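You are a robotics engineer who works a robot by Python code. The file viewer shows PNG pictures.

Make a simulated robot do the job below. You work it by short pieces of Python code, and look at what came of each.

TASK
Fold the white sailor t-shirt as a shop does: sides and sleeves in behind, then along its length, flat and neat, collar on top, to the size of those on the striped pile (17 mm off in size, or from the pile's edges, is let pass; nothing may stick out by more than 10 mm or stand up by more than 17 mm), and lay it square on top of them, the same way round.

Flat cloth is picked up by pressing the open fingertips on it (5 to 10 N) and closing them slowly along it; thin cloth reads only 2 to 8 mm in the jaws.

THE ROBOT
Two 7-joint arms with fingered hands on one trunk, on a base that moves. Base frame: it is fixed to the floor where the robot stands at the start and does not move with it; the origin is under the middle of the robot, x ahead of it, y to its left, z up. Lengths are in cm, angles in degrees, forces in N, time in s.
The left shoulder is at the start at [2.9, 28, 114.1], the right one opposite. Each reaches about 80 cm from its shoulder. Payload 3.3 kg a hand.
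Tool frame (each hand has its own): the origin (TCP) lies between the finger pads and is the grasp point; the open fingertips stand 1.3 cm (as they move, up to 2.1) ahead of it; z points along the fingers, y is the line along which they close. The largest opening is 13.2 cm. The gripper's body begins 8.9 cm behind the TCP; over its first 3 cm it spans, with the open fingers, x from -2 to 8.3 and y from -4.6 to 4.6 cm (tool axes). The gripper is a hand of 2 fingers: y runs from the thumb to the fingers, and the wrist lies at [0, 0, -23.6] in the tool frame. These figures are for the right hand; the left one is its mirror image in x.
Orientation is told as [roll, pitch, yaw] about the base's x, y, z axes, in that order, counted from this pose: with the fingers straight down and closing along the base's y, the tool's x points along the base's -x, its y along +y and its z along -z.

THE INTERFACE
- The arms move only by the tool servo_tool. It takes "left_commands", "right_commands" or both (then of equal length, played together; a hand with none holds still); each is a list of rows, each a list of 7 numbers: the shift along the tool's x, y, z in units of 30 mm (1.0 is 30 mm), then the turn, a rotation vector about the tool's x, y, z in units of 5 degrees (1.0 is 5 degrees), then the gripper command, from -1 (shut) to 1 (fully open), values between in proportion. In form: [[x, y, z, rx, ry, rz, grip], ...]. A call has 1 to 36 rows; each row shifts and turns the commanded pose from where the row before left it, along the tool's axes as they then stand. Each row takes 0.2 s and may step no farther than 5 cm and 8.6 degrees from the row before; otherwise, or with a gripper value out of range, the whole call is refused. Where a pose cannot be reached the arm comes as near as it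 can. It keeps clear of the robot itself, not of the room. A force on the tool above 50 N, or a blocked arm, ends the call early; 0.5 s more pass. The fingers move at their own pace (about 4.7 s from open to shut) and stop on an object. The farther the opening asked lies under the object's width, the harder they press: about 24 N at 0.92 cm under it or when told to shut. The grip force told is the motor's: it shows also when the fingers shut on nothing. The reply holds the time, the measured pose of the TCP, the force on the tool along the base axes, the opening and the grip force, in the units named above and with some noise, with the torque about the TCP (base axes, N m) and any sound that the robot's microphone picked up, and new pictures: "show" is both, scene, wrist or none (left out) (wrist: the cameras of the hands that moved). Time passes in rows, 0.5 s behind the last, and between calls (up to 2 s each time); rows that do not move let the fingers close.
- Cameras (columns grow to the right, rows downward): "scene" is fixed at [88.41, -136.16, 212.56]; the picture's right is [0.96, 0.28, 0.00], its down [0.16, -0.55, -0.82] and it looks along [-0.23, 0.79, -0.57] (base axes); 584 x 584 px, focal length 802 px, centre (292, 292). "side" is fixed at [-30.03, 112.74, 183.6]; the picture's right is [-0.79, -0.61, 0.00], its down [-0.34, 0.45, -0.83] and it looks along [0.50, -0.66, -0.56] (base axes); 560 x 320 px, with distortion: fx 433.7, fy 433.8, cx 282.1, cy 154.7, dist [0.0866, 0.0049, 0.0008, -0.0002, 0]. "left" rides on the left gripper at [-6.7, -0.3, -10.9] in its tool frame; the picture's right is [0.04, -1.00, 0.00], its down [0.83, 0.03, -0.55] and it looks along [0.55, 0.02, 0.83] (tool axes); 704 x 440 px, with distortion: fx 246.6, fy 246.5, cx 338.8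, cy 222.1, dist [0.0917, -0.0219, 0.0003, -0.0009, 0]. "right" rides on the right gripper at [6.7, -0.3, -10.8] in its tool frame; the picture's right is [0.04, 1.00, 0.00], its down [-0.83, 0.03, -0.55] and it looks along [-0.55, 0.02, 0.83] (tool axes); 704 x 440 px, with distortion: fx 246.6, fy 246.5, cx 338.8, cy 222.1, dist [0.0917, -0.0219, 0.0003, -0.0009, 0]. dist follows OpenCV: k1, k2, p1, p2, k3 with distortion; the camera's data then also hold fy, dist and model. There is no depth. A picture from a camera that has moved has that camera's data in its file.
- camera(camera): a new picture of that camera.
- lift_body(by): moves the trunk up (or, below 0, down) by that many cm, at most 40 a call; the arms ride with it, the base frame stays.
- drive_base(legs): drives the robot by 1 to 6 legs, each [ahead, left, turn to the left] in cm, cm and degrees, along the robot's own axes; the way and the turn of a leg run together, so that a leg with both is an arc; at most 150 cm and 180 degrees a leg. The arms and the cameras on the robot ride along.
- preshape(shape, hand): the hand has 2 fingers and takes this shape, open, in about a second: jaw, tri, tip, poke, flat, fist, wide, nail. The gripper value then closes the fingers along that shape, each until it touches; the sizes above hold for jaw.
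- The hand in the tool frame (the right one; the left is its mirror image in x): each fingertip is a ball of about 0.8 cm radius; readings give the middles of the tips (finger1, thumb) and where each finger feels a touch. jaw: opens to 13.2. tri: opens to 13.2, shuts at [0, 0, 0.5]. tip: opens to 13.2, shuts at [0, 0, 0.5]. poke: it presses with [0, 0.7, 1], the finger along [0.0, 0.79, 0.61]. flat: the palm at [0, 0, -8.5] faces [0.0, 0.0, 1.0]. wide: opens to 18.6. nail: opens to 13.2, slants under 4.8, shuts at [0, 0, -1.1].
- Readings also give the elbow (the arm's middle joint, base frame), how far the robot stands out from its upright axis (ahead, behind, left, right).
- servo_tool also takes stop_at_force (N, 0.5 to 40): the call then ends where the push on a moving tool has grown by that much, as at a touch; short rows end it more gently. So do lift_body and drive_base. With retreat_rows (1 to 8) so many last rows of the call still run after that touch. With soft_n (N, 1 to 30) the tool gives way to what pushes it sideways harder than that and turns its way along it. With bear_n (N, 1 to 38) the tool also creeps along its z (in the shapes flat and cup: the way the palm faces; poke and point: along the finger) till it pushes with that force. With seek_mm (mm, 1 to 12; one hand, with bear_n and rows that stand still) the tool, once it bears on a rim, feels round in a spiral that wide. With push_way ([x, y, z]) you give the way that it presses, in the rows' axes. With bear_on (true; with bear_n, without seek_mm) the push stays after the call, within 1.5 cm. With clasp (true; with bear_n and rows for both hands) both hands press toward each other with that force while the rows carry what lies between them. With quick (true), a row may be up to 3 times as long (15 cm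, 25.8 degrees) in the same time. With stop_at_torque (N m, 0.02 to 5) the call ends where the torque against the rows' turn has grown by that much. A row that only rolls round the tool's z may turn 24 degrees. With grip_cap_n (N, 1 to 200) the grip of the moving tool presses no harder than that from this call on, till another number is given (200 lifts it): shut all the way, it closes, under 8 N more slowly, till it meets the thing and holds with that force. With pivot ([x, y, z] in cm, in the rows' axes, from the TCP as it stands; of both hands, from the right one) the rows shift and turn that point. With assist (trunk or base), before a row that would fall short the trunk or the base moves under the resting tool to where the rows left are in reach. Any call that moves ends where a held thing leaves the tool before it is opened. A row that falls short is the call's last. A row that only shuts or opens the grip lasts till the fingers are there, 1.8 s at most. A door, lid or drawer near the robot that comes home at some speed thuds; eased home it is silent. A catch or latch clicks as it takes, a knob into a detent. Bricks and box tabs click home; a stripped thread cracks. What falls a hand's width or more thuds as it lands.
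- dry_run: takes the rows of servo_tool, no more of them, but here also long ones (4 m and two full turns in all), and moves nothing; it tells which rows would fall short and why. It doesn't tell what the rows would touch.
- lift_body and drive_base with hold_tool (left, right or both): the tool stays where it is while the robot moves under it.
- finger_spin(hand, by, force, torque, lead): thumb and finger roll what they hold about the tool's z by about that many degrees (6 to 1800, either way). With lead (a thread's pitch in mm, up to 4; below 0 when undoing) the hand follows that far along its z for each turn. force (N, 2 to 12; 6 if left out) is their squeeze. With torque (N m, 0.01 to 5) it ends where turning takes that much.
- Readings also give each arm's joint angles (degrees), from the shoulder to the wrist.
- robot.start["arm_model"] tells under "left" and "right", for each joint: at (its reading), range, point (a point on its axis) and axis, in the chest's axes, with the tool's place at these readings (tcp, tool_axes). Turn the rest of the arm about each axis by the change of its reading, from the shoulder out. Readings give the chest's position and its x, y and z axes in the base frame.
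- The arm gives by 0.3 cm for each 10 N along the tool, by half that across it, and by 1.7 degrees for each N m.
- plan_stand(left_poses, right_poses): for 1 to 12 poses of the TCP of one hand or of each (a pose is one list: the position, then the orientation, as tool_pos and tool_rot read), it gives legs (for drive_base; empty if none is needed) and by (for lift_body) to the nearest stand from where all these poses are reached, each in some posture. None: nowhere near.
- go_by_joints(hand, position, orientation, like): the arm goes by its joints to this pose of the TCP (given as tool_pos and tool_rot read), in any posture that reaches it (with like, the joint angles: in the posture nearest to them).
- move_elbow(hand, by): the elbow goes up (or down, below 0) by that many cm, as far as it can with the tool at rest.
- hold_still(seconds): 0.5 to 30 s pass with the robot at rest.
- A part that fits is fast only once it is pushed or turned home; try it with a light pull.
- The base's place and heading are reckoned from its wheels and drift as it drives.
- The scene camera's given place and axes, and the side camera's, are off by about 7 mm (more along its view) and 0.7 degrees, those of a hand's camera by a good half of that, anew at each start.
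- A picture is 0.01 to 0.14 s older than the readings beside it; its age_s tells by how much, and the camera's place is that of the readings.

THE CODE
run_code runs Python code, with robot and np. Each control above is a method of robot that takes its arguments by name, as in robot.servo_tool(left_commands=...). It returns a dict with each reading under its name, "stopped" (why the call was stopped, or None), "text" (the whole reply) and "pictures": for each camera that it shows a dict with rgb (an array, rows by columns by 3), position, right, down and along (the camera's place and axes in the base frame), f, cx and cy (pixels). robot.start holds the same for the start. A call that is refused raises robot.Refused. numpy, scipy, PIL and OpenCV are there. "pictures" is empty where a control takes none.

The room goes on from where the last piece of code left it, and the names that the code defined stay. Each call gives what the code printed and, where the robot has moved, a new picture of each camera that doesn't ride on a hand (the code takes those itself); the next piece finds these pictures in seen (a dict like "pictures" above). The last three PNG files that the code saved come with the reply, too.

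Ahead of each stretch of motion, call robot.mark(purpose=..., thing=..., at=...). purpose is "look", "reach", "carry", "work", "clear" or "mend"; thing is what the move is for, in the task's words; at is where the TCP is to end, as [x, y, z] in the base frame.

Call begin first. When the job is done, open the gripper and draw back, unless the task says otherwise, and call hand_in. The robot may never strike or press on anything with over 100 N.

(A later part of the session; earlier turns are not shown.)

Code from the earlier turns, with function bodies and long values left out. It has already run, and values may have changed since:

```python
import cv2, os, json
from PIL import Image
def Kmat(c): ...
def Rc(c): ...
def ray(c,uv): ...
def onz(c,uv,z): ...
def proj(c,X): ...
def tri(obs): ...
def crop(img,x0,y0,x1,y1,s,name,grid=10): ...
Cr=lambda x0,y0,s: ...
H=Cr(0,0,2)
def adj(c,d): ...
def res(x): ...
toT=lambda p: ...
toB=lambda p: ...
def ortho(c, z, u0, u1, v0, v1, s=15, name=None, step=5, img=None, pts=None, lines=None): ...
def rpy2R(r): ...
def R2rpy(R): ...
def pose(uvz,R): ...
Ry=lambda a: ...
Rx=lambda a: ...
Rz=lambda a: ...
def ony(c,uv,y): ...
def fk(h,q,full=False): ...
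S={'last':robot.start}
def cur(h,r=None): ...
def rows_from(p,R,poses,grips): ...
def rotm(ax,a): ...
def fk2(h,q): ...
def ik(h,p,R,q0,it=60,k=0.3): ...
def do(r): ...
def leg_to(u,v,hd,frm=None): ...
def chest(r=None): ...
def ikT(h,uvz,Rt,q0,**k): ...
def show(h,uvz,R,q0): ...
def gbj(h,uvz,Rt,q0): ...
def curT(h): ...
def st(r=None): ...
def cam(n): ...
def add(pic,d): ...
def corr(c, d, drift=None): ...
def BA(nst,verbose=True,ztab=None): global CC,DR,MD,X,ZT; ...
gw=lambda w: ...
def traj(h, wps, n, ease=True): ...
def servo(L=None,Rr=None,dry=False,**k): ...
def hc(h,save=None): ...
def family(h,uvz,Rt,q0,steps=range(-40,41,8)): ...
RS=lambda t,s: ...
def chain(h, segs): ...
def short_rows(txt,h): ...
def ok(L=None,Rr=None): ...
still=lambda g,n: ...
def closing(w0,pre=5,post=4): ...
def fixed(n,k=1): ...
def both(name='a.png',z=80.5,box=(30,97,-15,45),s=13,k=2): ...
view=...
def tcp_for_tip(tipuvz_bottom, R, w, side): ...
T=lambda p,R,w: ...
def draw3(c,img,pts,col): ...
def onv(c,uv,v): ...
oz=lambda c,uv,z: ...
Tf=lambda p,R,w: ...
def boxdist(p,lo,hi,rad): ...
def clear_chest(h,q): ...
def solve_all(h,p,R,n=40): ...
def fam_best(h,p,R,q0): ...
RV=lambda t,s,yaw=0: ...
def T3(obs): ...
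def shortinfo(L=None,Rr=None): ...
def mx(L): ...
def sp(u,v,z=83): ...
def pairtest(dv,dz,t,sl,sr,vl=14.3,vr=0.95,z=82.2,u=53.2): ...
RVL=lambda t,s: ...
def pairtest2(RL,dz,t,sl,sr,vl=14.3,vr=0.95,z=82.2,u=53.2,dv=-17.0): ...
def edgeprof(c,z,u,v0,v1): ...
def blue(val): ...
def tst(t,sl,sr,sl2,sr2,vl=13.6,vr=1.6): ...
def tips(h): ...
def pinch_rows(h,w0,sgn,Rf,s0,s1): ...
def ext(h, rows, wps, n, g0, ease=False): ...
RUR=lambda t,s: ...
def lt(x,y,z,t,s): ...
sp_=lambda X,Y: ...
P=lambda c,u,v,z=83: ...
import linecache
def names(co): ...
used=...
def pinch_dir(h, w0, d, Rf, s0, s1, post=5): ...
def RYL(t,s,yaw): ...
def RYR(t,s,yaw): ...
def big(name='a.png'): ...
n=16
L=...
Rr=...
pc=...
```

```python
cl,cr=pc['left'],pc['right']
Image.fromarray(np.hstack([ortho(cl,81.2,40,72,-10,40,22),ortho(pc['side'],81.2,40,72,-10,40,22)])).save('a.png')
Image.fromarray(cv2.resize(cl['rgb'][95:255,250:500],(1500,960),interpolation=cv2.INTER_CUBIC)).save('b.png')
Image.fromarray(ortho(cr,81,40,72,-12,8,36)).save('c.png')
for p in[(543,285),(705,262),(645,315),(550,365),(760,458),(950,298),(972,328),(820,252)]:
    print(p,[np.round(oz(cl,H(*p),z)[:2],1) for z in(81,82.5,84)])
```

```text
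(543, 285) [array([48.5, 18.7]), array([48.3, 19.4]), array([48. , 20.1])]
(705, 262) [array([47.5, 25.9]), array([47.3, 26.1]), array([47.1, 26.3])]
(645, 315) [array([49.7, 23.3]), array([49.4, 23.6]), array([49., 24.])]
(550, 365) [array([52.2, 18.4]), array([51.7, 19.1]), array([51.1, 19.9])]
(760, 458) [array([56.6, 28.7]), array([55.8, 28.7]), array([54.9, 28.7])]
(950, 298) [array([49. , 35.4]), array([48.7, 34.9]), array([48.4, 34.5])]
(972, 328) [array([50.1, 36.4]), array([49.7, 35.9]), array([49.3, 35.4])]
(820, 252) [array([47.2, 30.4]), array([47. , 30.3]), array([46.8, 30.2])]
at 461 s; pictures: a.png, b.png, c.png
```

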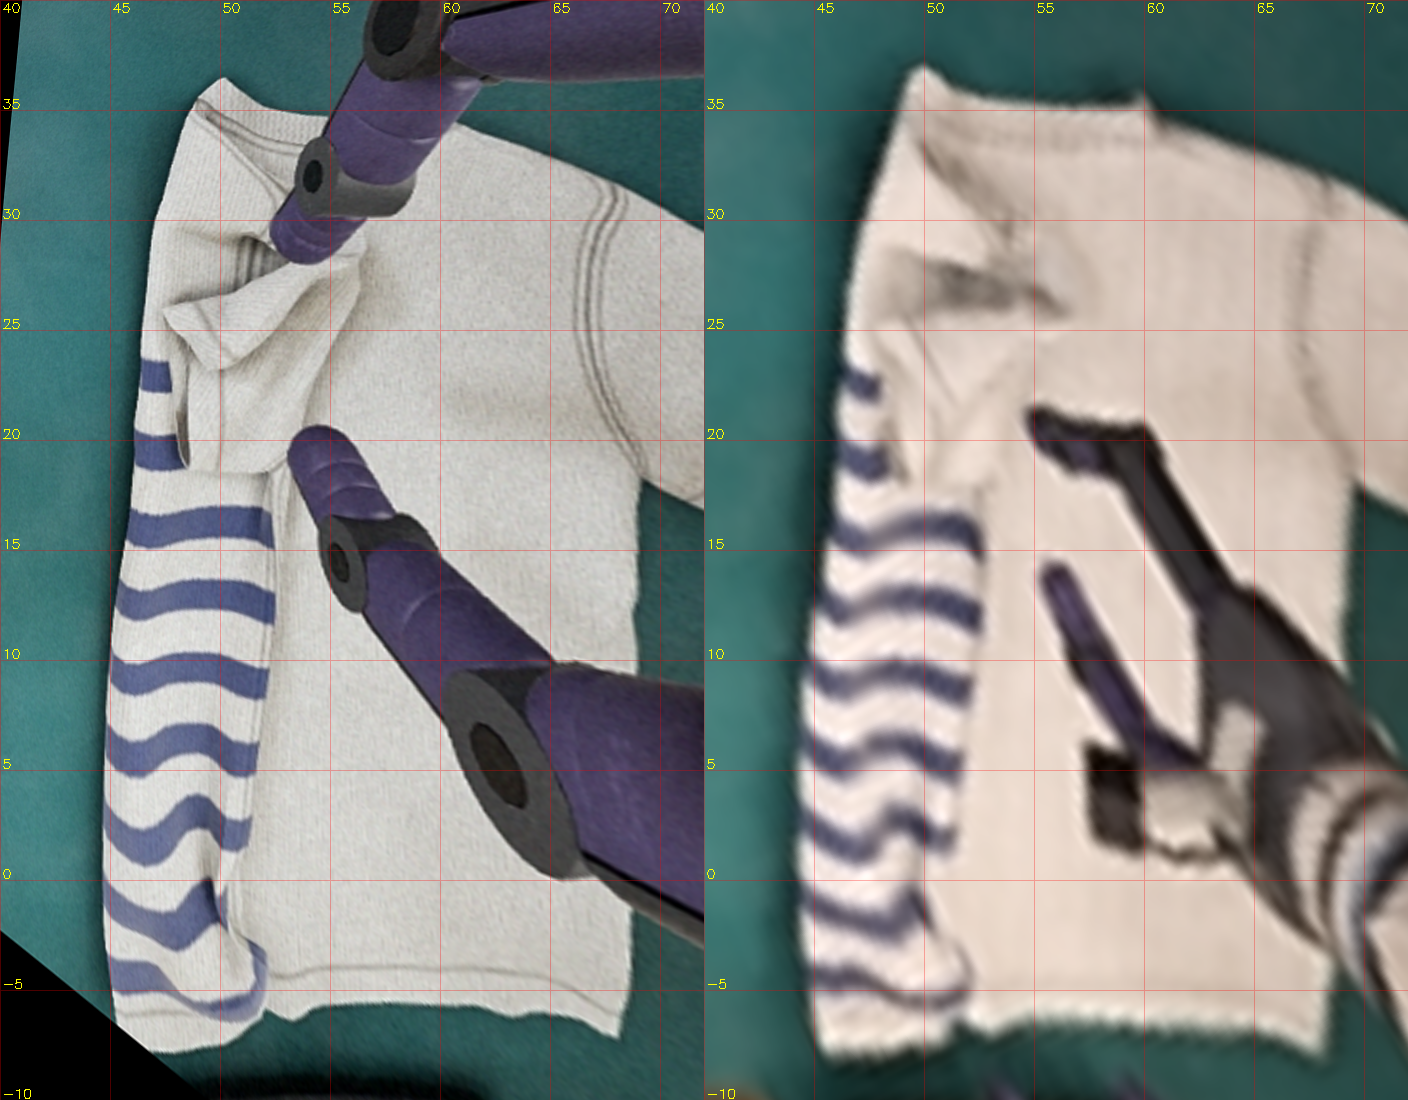

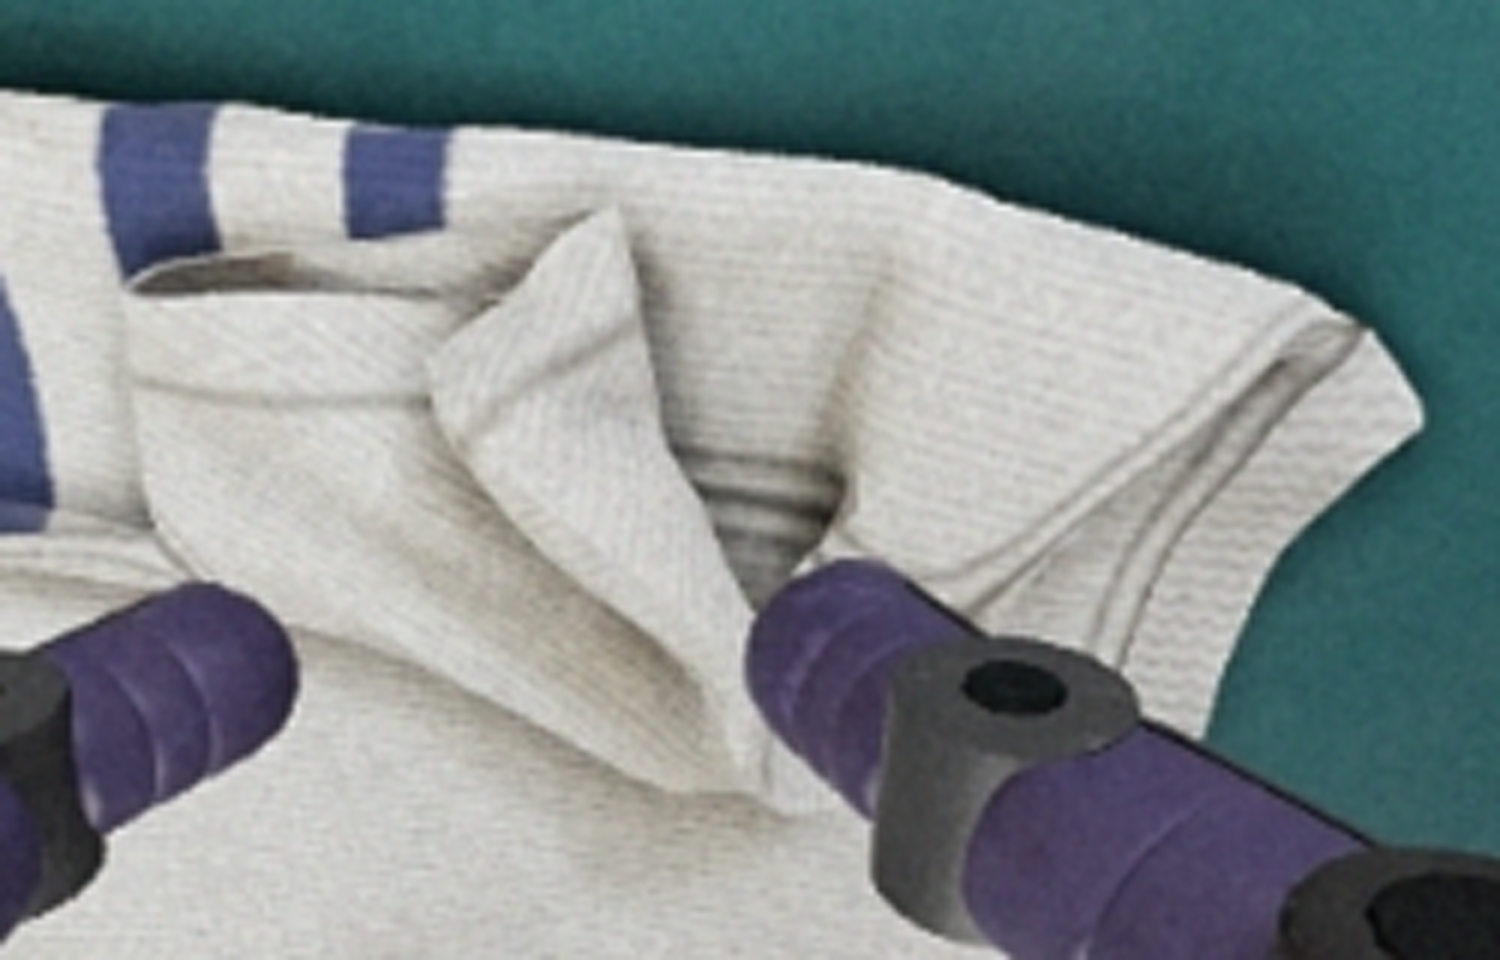

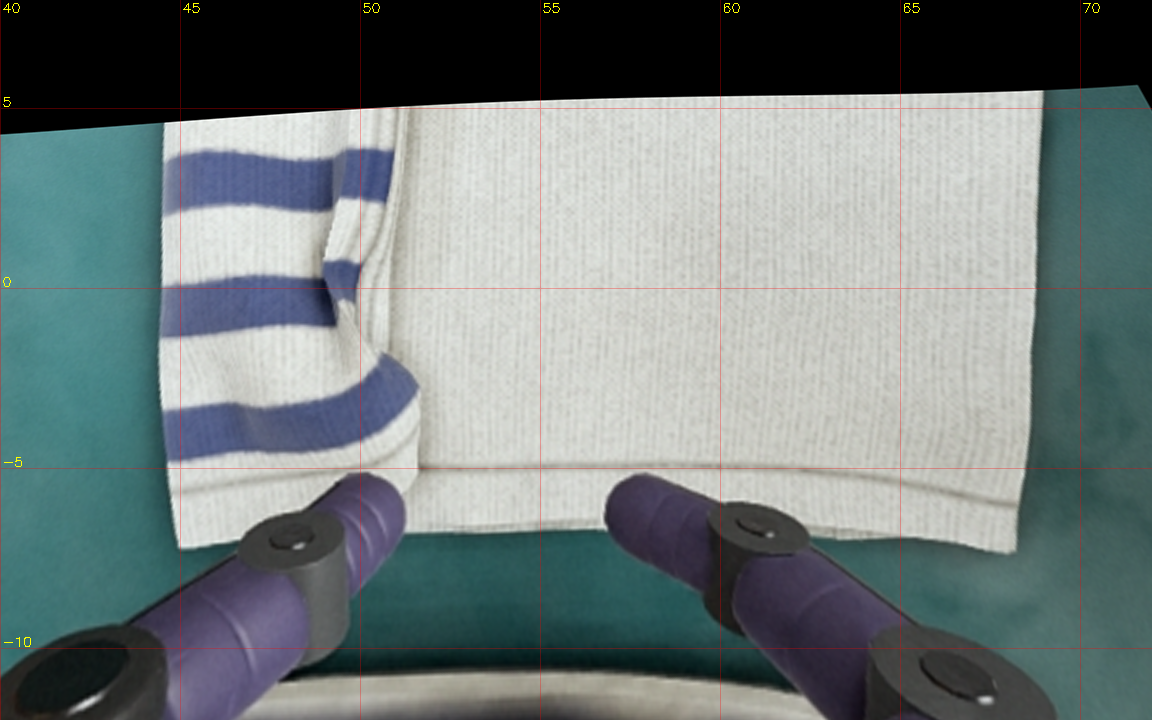

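```python
def TB(p,R):  # TCP for the midpoint between the tips' undersides
    return np.array(p,float)+[0,0,.8]-R@np.array([0,0,.5])
w=3.0;n=36
wp=[(.16,[45.3,23.6,85.5],8),(.27,[45.6,23.0,82.3],10),(.35,[47,23,81.8],8),(.5,[51,23,81.8],2),(.66,[55.5,23,81.9],-4),(.84,[60,22.6,81.65],-4),(.93,[62.3,22.6,82.3],0),(1,[62.5,23.5,85.5],4)]
L=traj('left',[(s,TB(p,RYL(t,-2,0)),RYL(t,-2,0),gw(w)) for s,p,t in wp],n,ease=False)
Rr=traj('right',[(.35,[48.6,-2,85],RS(0,6),gw(1.2)),(.6,[48.4,-1.6,82.9],RS(0,6),gw(1.2)),(1,[48.4,-1.6,82.9],RS(0,6),gw(1.2))],n,ease=False)
print(mx(L),mx(Rr))
if ok(L,Rr):
    robot.mark(purpose='work',thing='near sleeve of the white sailor t-shirt',at=list(map(float,toB([62.5,23,83]))))
    r=servo(L,Rr,show='both')
    pc={k:corr(v,MD[k]) for k,v in r['pictures'].items()};pc['side']=fixed('side',2)
    view(pc,box=(34,84,-14,42),z=81,s=15)
```

```text
(1.73, 4.01) (0.72, 0.5)
t 471.5 stopped None
left [62.56 23.45 86.61] z-axis [ 0.07 -0.03 -1.  ] y [-0.01 -1.    0.03] F [-0.8  -2.49  2.9 ] w 2.85 gf 0.0 q [37.6, -3.8, -20.2, 51.0, -55.1, -78.2, -16.6] tips [[-0.02, 2.25, 0.49], [-0.01, -2.43, 0.51]]
right [48.43 -1.6  82.89] z-axis [-0.    0.11 -0.99] y [ 1. -0. -0.] F [-0.12 -0.59 -0.4 ] w 1.29 gf 0.1 q [61.6, 17.6, -105.9, 86.5, -57.1, -23.1, 154.4] tips [[0.06, 1.39, 0.53], [0.07, -1.48, 0.54]]
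at 472 s; pictures: scene, side, a.png, b.png, c.png
```

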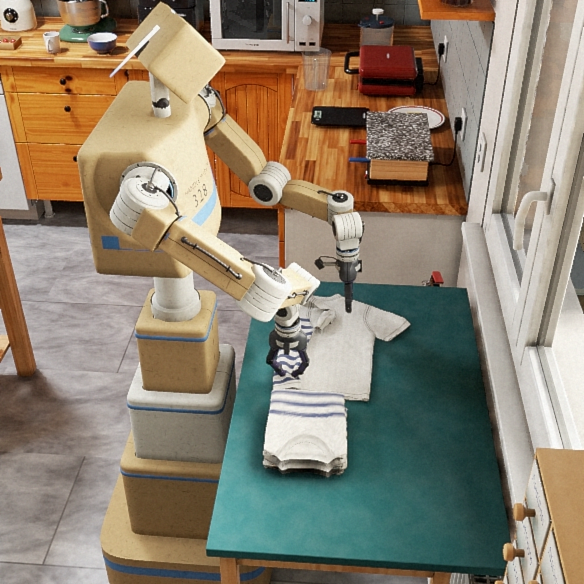

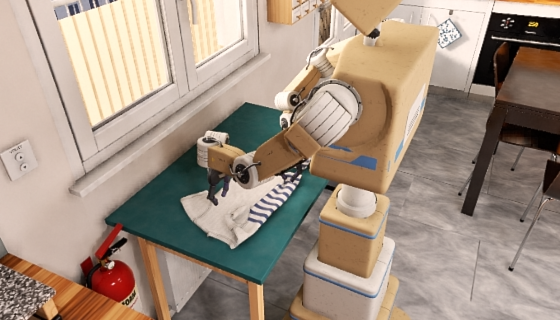

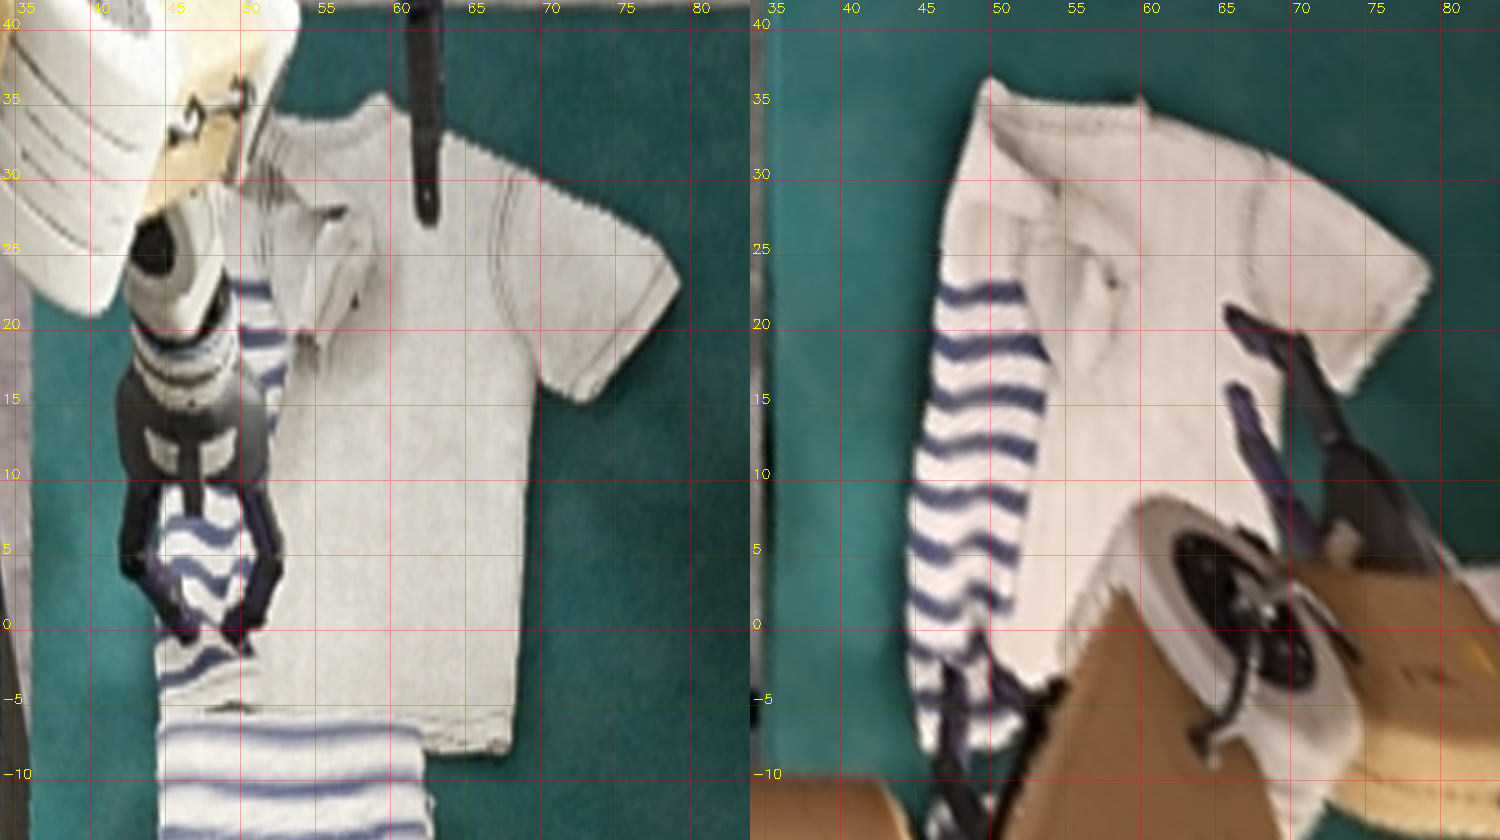

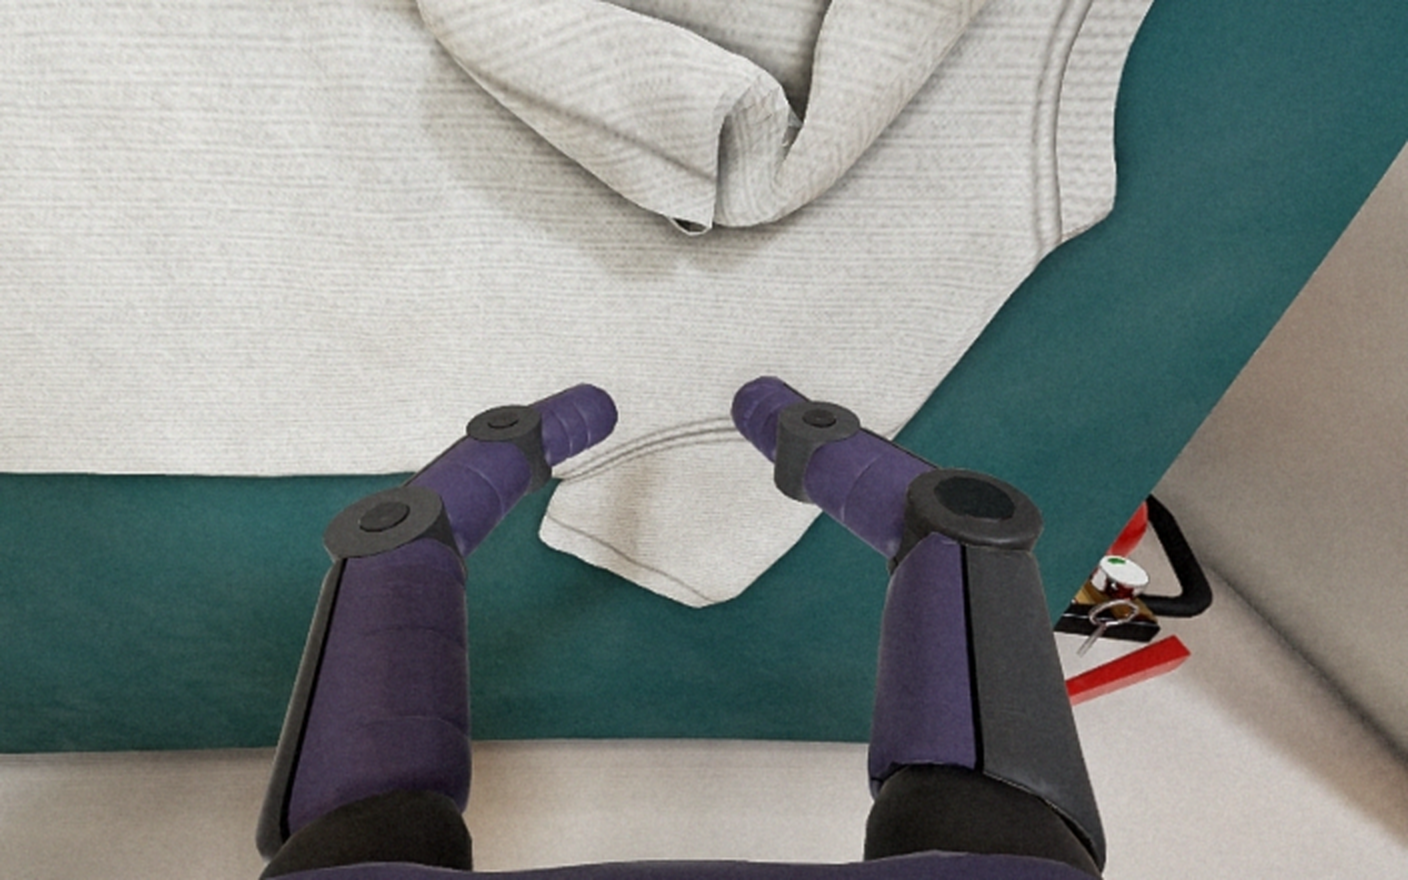

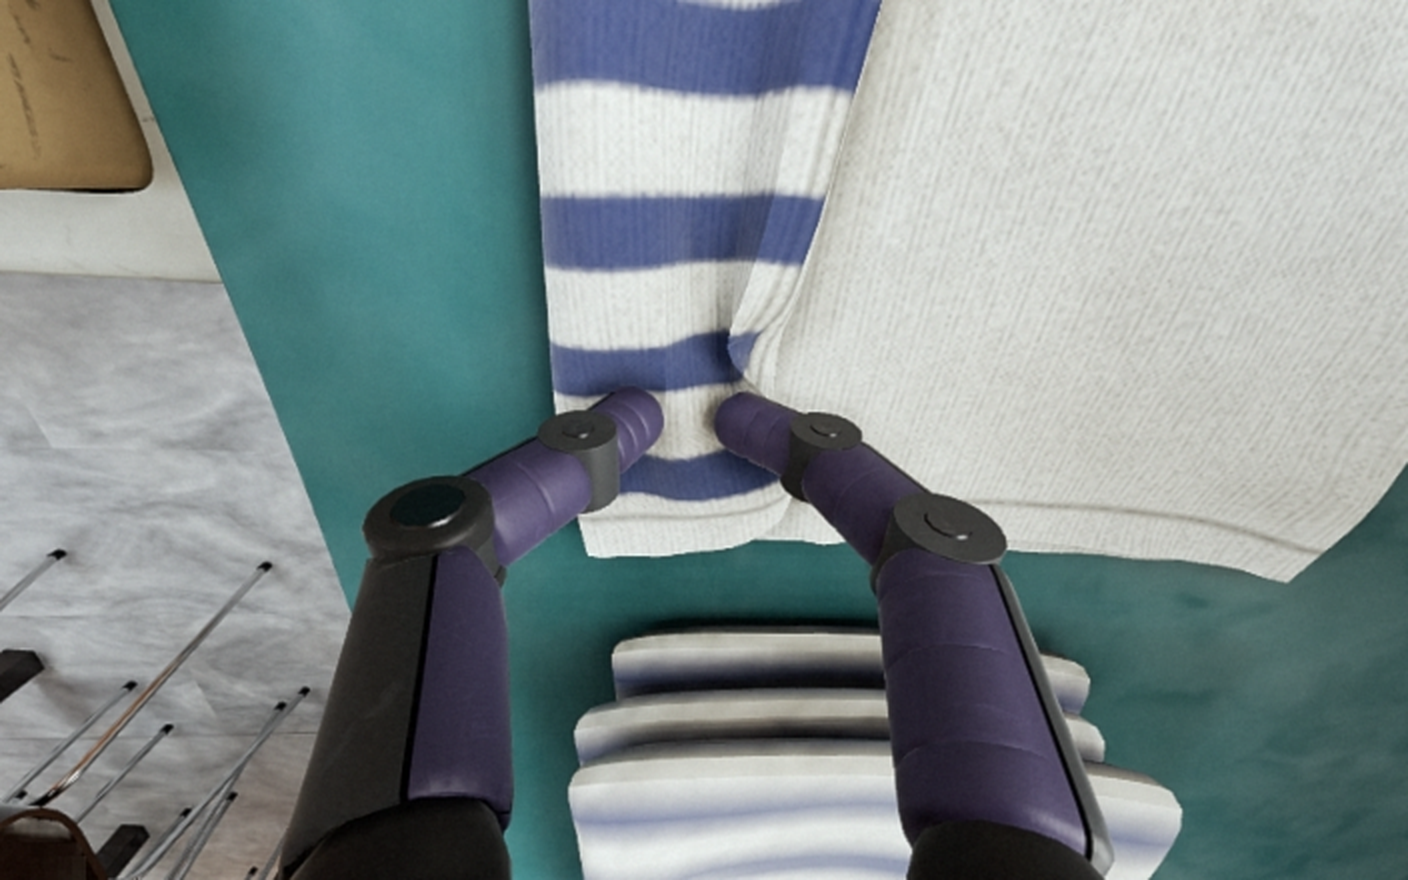

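```python
robot.mark(purpose='work',thing='near flap of the white sailor t-shirt',at=list(map(float,toB([48.3,-1.6,82]))))
Rr=traj('right',[(1,[48.4,-1.5,82.2],RS(0,6),gw(1.2))],3)+still(gw(1.2),4)
r=servo(None,Rr,bear_n=2.5);print(tips('right'))
p,Rc=curT('right')
Rr=traj('right',[(1,p+[-.1,0,0],Rc,gw(4.6))],12,ease=False)+still(gw(4.6),1)
r=servo(None,Rr,bear_n=2.0);print(tips('right'))
n=14
Rr=traj('right',[(.3,[48.6,-1.7,84.3],RS(0,6),gw(4.6)),(1,[53,-4,88],RS(0,8),gw(3.5))],n)
L=traj('left',[(1,[54.5,24,89],RYL(0,-6,0),gw(3))],n)
if ok(L,Rr):
    r=servo(L,Rr,show='both')
    pc={k:corr(v,MD[k]) for k,v in r['pictures'].items()};pc['side']=fixed('side',2)
    view(pc,box=(34,84,-14,42),z=81,s=15)
```

```text
t 473.4 stopped None
left [62.55 23.45 86.62] z-axis [ 0.07 -0.03 -1.  ] y [-0.01 -1.    0.03] F [-0.84 -2.18  3.2 ] w 2.85 gf 0.0 q [37.6, -3.8, -20.2, 51.0, -55.1, -78.1, -16.6] tips [[-0.02, 2.25, 0.49], [-0.01, -2.43, 0.51]]
right [48.36 -1.44 81.82] z-axis [-0.   0.1 -1. ] y [ 1. -0. -0.] F [-0.22 -0.06  2.5 ] w 1.05 gf 0.0 q [60.4, 16.3, -106.4, 83.7, -56.0, -23.2, 153.0] tips [[-0.03, 1.32, 0.5], [0.04, -1.38, 0.53]]
left_mean force [-0.38, -2.48, 3.01]
right_mean force [-0.31, -0.09, 1.4]
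[array([49.68, -1.43, 81.32]), array([46.98, -1.35, 81.3 ])]
t 476.7 stopped None
left [62.55 23.45 86.63] z-axis [ 0.07 -0.03 -1.  ] y [-0.01 -1.    0.03] F [-0.88 -2.37  2.9 ] w 2.85 gf 0.0 q [37.6, -3.8, -20.2, 51.0, -55.1, -78.1, -16.6] tips [[-0.02, 2.25, 0.49], [-0.01, -2.43, 0.51]]
right [48.27 -1.47 81.78] z-axis [ 0.   0.1 -1. ] y [ 1. -0.  0.] F [-0.27 -0.35  2.5 ] w 4.86 gf 0.1 q [60.2, 16.4, -106.4, 84.0, -55.9, -23.6, 153.1] tips [[0.02, 3.45, 0.5], [-0.02, -3.15, 0.5]]
[array([51.72, -1.41, 81.28]), array([45.12, -1.43, 81.28])]
left hand would fall short: row 9, 10, 11, 13 (row 9: the arm would meet the robot's body; short by 0.9 cm and 1.0 degrees; another posture of the arm reaches the last pose; with assist the robot looks for a place from which the rows are in reach)
left fingertips at the last pose, as now bent (base frame): [[49.2, 31.9, 88.7], [48.3, 36.5, 88.2]]
right fingertips at the last pose, as now bent (base frame): [[56.0, 7.3, 87.5], [49.5, 5.9, 87.5]]
at 477 s; pictures: scene, side
```

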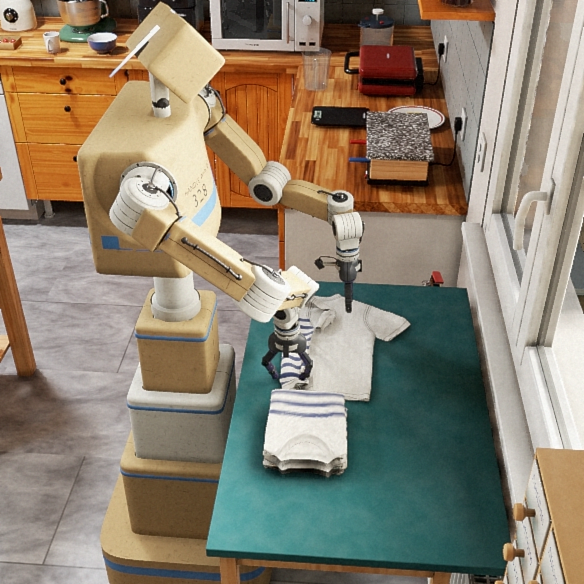

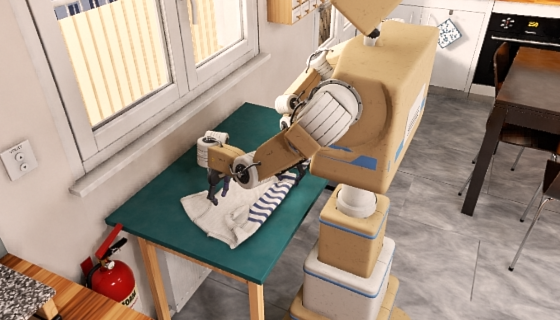

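```python
print(S['last']['left_elbow'])
r=do(robot.move_elbow(hand='left',by=14));st();print(r['left_elbow'])
n=14
Rr=traj('right',[(.3,[48.6,-1.7,84.3],RS(0,6),gw(4.6)),(1,[53,-4,88],RS(0,8),gw(3.5))],n)
L=traj('left',[(1,[54.5,24,89],RYL(0,-6,0),gw(3))],n)
if ok(L,Rr):
    r=servo(L,Rr,show='both')
    pc={k:corr(v,MD[k]) for k,v in r['pictures'].items()};pc['side']=fixed('side',2)
    view(pc,box=(34,84,-14,42),z=81,s=15)
```

```text
[31.7, 43.6, 115.1]
t 479.1 stopped None
left [62.57 23.4  86.63] z-axis [ 0.07 -0.03 -1.  ] y [-0.   -1.    0.03] F [-0.35 -2.28  3.  ] w 2.85 gf 0.0 q [76.2, -1.3, -121.7, 52.6, -52.9, 4.0, 60.0] tips [[-0.02, 2.25, 0.49], [-0.01, -2.43, 0.51]]
right [48.3  -1.46 81.8 ] z-axis [ 0.   0.1 -1. ] y [ 1. -0.  0.] F [ 0.92 -0.49  2.7 ] w 4.47 gf 0.0 q [60.4, 16.5, -106.3, 84.4, -56.1, -23.7, 153.4] tips [[0.06, 2.99, 0.68], [-0.02, -3.15, 0.5]]
[39.7, 45.1, 128.0]
t 482.1 stopped None
left [54.45 24.04 89.01] z-axis [-0.   -0.11 -0.99] y [ 0.   -0.99  0.11] F [-0.35 -2.78  2.7 ] w 2.85 gf 0.1 q [79.0, 13.0, -116.0, 84.5, -54.8, -6.2, 71.2] tips [[-0.02, 2.25, 0.49], [-0.01, -2.43, 0.51]]
right [52.98 -3.99 87.99] z-axis [ 0.    0.14 -0.99] y [1. 0. 0.] F [ 0.33 -0.37 -0.5 ] w 3.45 gf 0.1 q [68.2, 23.4, -100.7, 88.6, -62.3, -16.1, 151.0] tips [[-0.03, 2.47, 0.53], [0.04, -2.49, 0.51]]
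Traceback (most recent call last):
  File "code157", line 8, in <module>
    pc={k:corr(v,MD[k]) for k,v in r['pictures'].items()};pc['side']=fixed('side',2)
          ~~~~^^^^^^^^^
  File "code16", line 13, in corr
    c=dict(c);R=Rc(c)
                ~~^^^
TypeError: 'numpy.ndarray' object is not callable
at 482 s; pictures: scene, side
```

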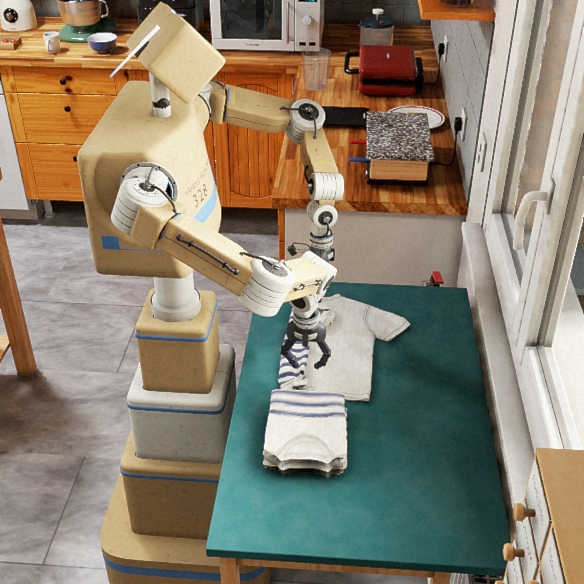

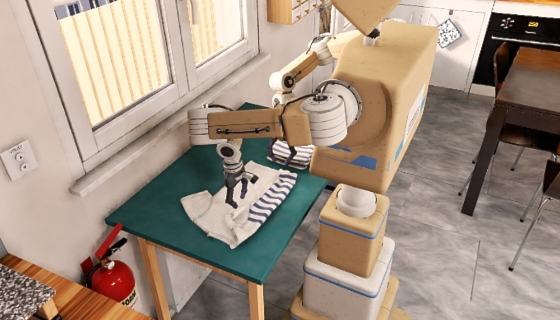

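```python
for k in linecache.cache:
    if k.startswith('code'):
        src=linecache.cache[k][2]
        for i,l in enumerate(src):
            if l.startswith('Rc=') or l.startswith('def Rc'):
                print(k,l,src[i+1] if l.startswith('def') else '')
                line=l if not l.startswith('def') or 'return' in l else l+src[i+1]
exec(line)
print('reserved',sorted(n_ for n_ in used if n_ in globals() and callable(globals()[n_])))
def look(r=None,box=(34,84,-14,42),z=81,s=15):
    global pc
    pc={k:corr(v,MD[k]) for k,v in (r['pictures'] if r else {}).items()}
    for h in('left','right'):
        if h not in pc: pc[h]=hc(h)
    if 'scene' not in pc: pc['scene']=fixed('scene',1)
    pc['side']=fixed('side',2)
    view(pc,box=box,z=z,s=s)
look(r)
```

```text
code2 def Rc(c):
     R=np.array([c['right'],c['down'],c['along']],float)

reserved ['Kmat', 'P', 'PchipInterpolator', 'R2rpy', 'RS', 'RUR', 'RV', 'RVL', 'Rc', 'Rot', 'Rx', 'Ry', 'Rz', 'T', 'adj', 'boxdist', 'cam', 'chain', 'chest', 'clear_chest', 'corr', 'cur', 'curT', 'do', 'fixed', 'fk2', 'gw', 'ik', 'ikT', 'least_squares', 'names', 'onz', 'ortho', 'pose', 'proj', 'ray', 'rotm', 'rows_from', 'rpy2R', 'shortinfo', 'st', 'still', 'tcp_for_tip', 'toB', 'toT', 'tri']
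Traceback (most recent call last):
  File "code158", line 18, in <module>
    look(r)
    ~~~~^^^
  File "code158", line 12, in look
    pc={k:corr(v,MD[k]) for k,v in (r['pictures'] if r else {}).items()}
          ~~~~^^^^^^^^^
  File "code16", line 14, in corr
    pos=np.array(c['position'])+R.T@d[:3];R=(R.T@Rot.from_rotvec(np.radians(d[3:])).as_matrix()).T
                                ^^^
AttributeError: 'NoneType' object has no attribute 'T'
at 482 s; pictures: none, as the robot has not moved
```

```python
src=linecache.cache['code2'][2];i=[j for j,l in enumerate(src) if l.startswith('def Rc')][0]
j=i+1
while src[j].startswith(' '): j+=1
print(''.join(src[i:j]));exec(''.join(src[i:j]))
KEEP={k:globals()[k] for k in ['Rc','R0','P','T','H','pose','cam','ray','tri','proj','chest','chain','cur','Rx','Ry','Rz','RS','RV','RT','tips','view','still','st','do']}
look(S['last'])
```

```text
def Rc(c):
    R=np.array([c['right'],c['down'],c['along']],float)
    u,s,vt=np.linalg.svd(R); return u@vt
at 482 s; pictures: a.png, b.png, c.png
```

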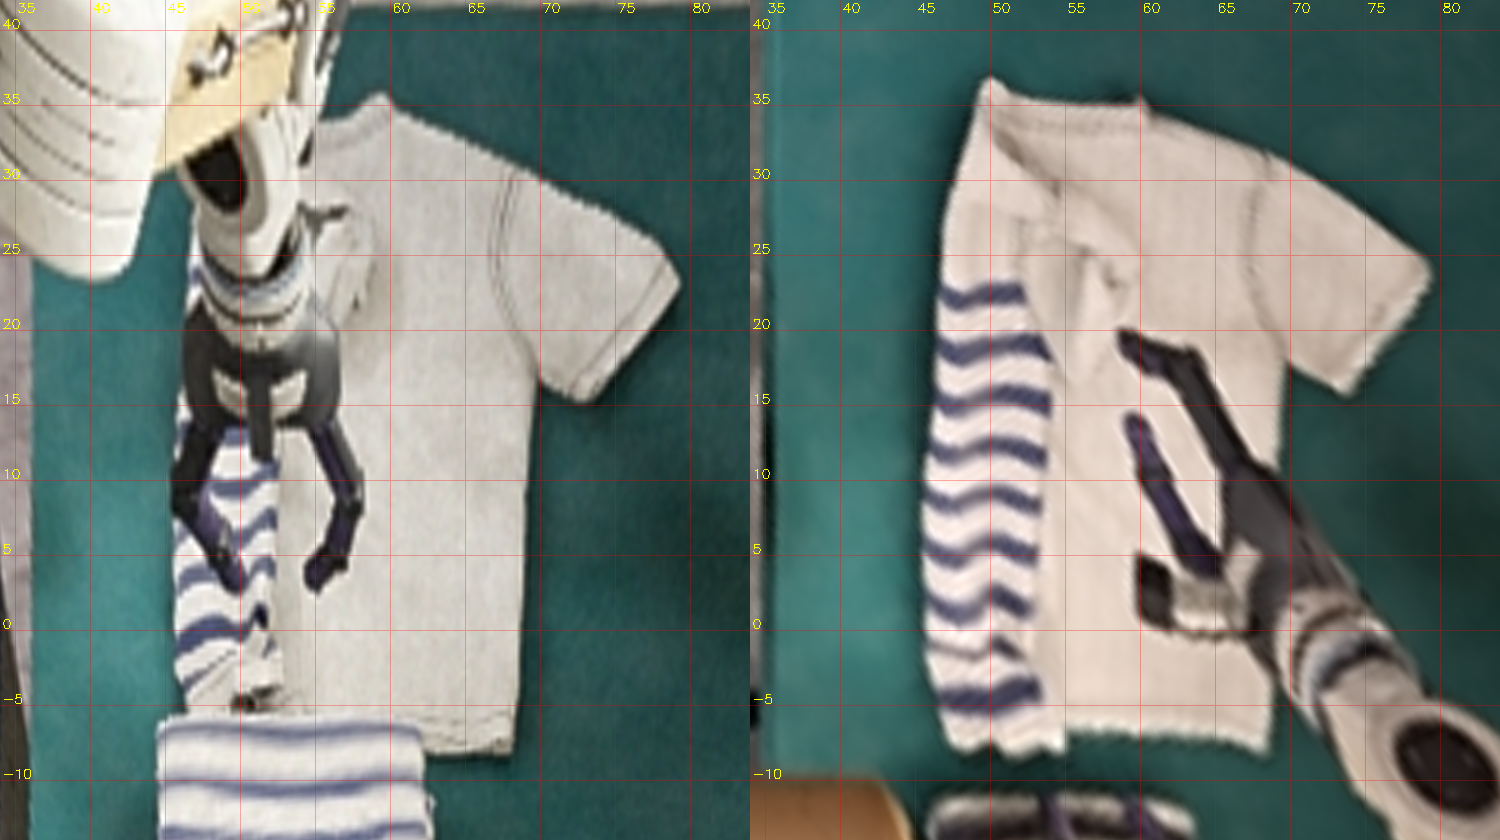

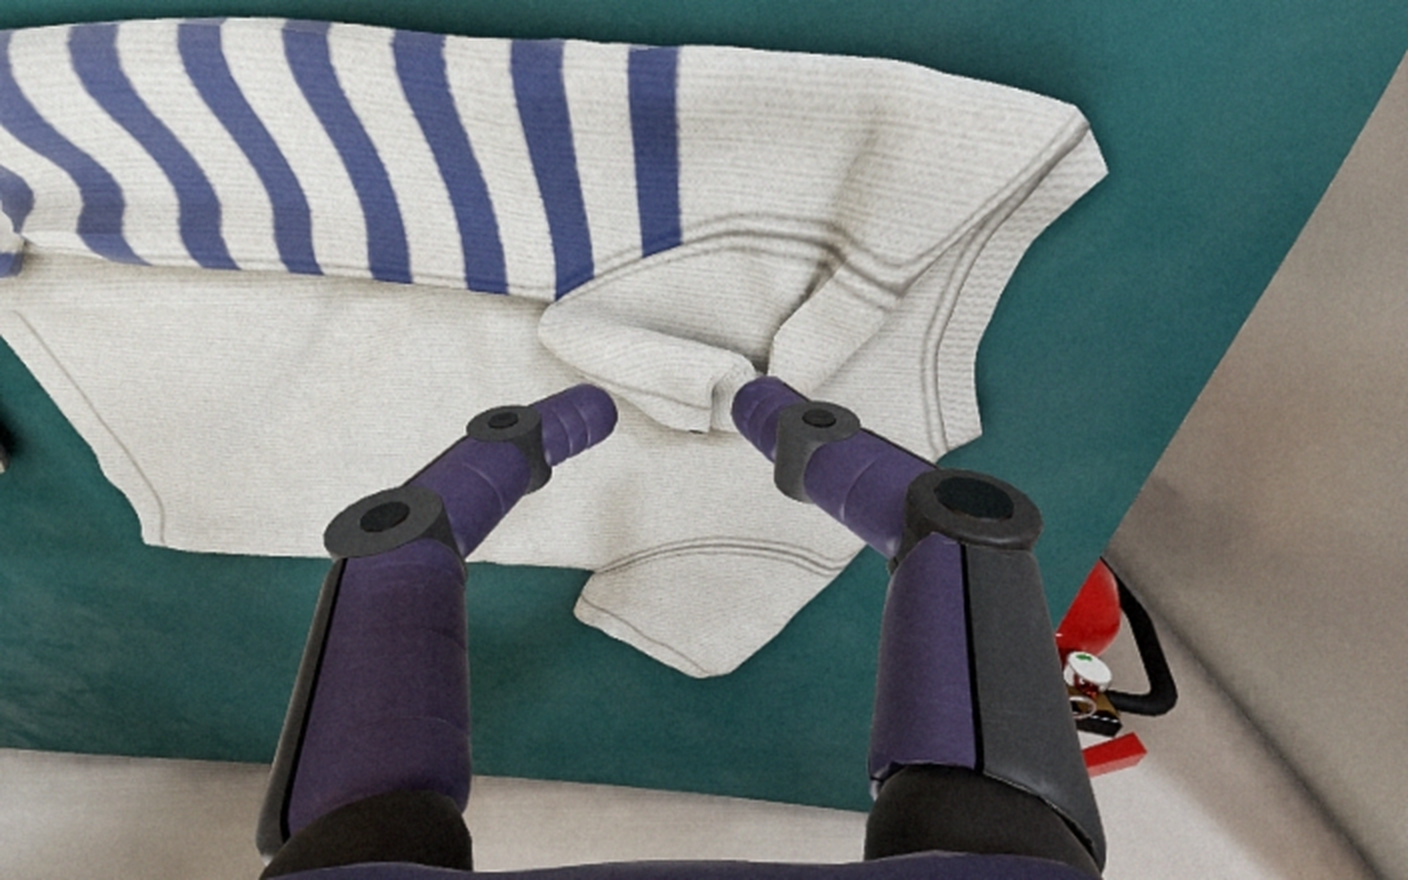

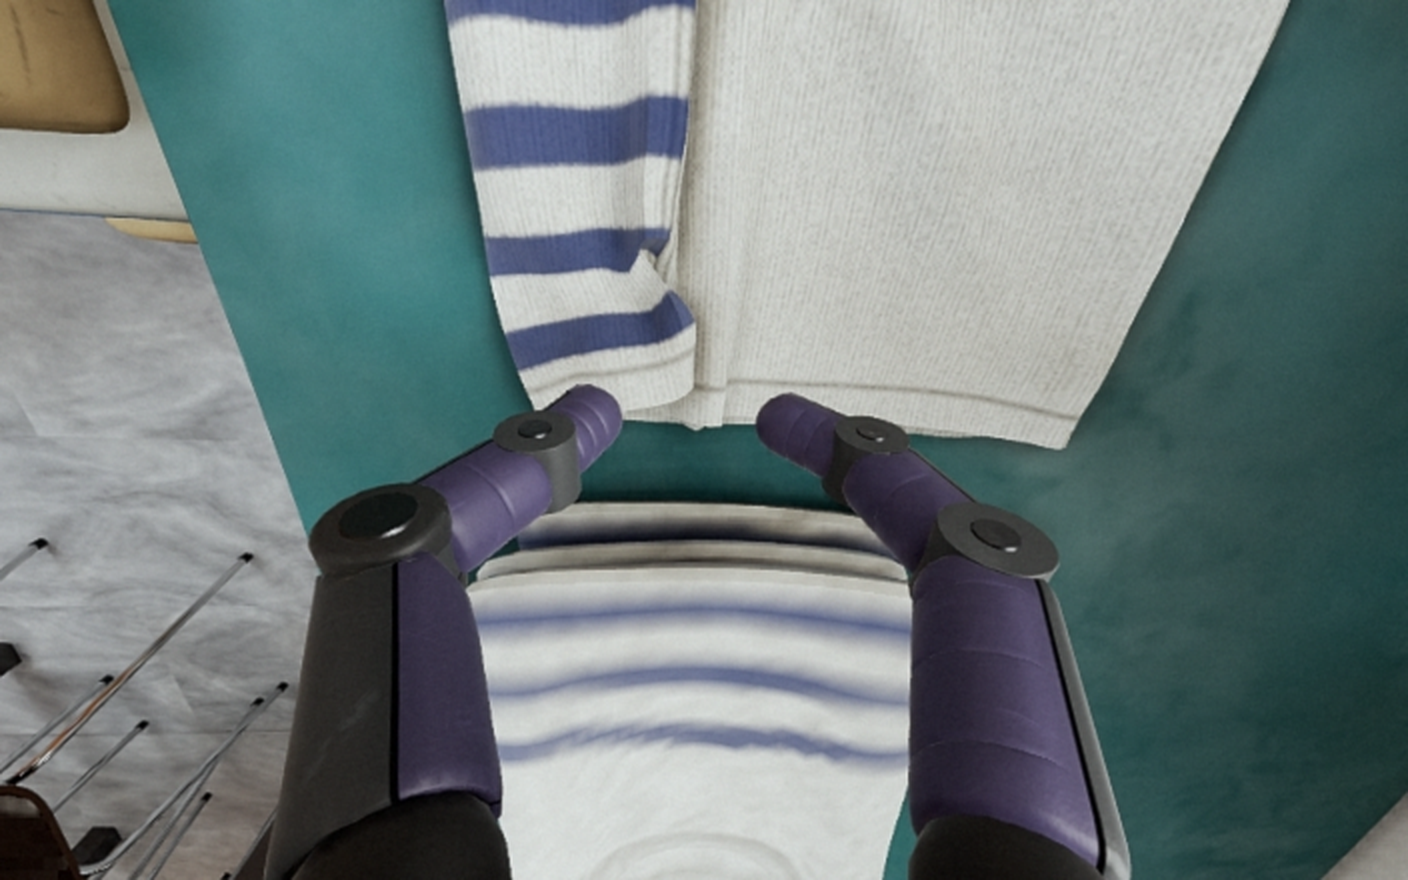

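```python
cl,cr=pc['left'],pc['right']
Image.fromarray(np.hstack([ortho(cl,81.5,43,65,12,39,34),ortho(pc['side'],81.5,43,65,12,39,34)])).save('a.png')
Image.fromarray(cv2.resize(cl['rgb'][70:240,255:520],(1590,1020),interpolation=cv2.INTER_CUBIC)).save('b.png')
Image.fromarray(np.hstack([ortho(cr,81,42,62,-10,8,38),ortho(pc['scene'],81,42,62,-10,8,38)])).save('c.png')
print(toT(cl['position']),toT(cr['position']),toT(pc['side']['position']),toT(pc['scene']['position']))
```

```text
[48.   25.34 99.99] [52.21  1.11 99.57] [ -7.04 116.3  183.56] [  60.08 -151.57  213.09]
at 482 s; pictures: a.png, b.png, c.png
```

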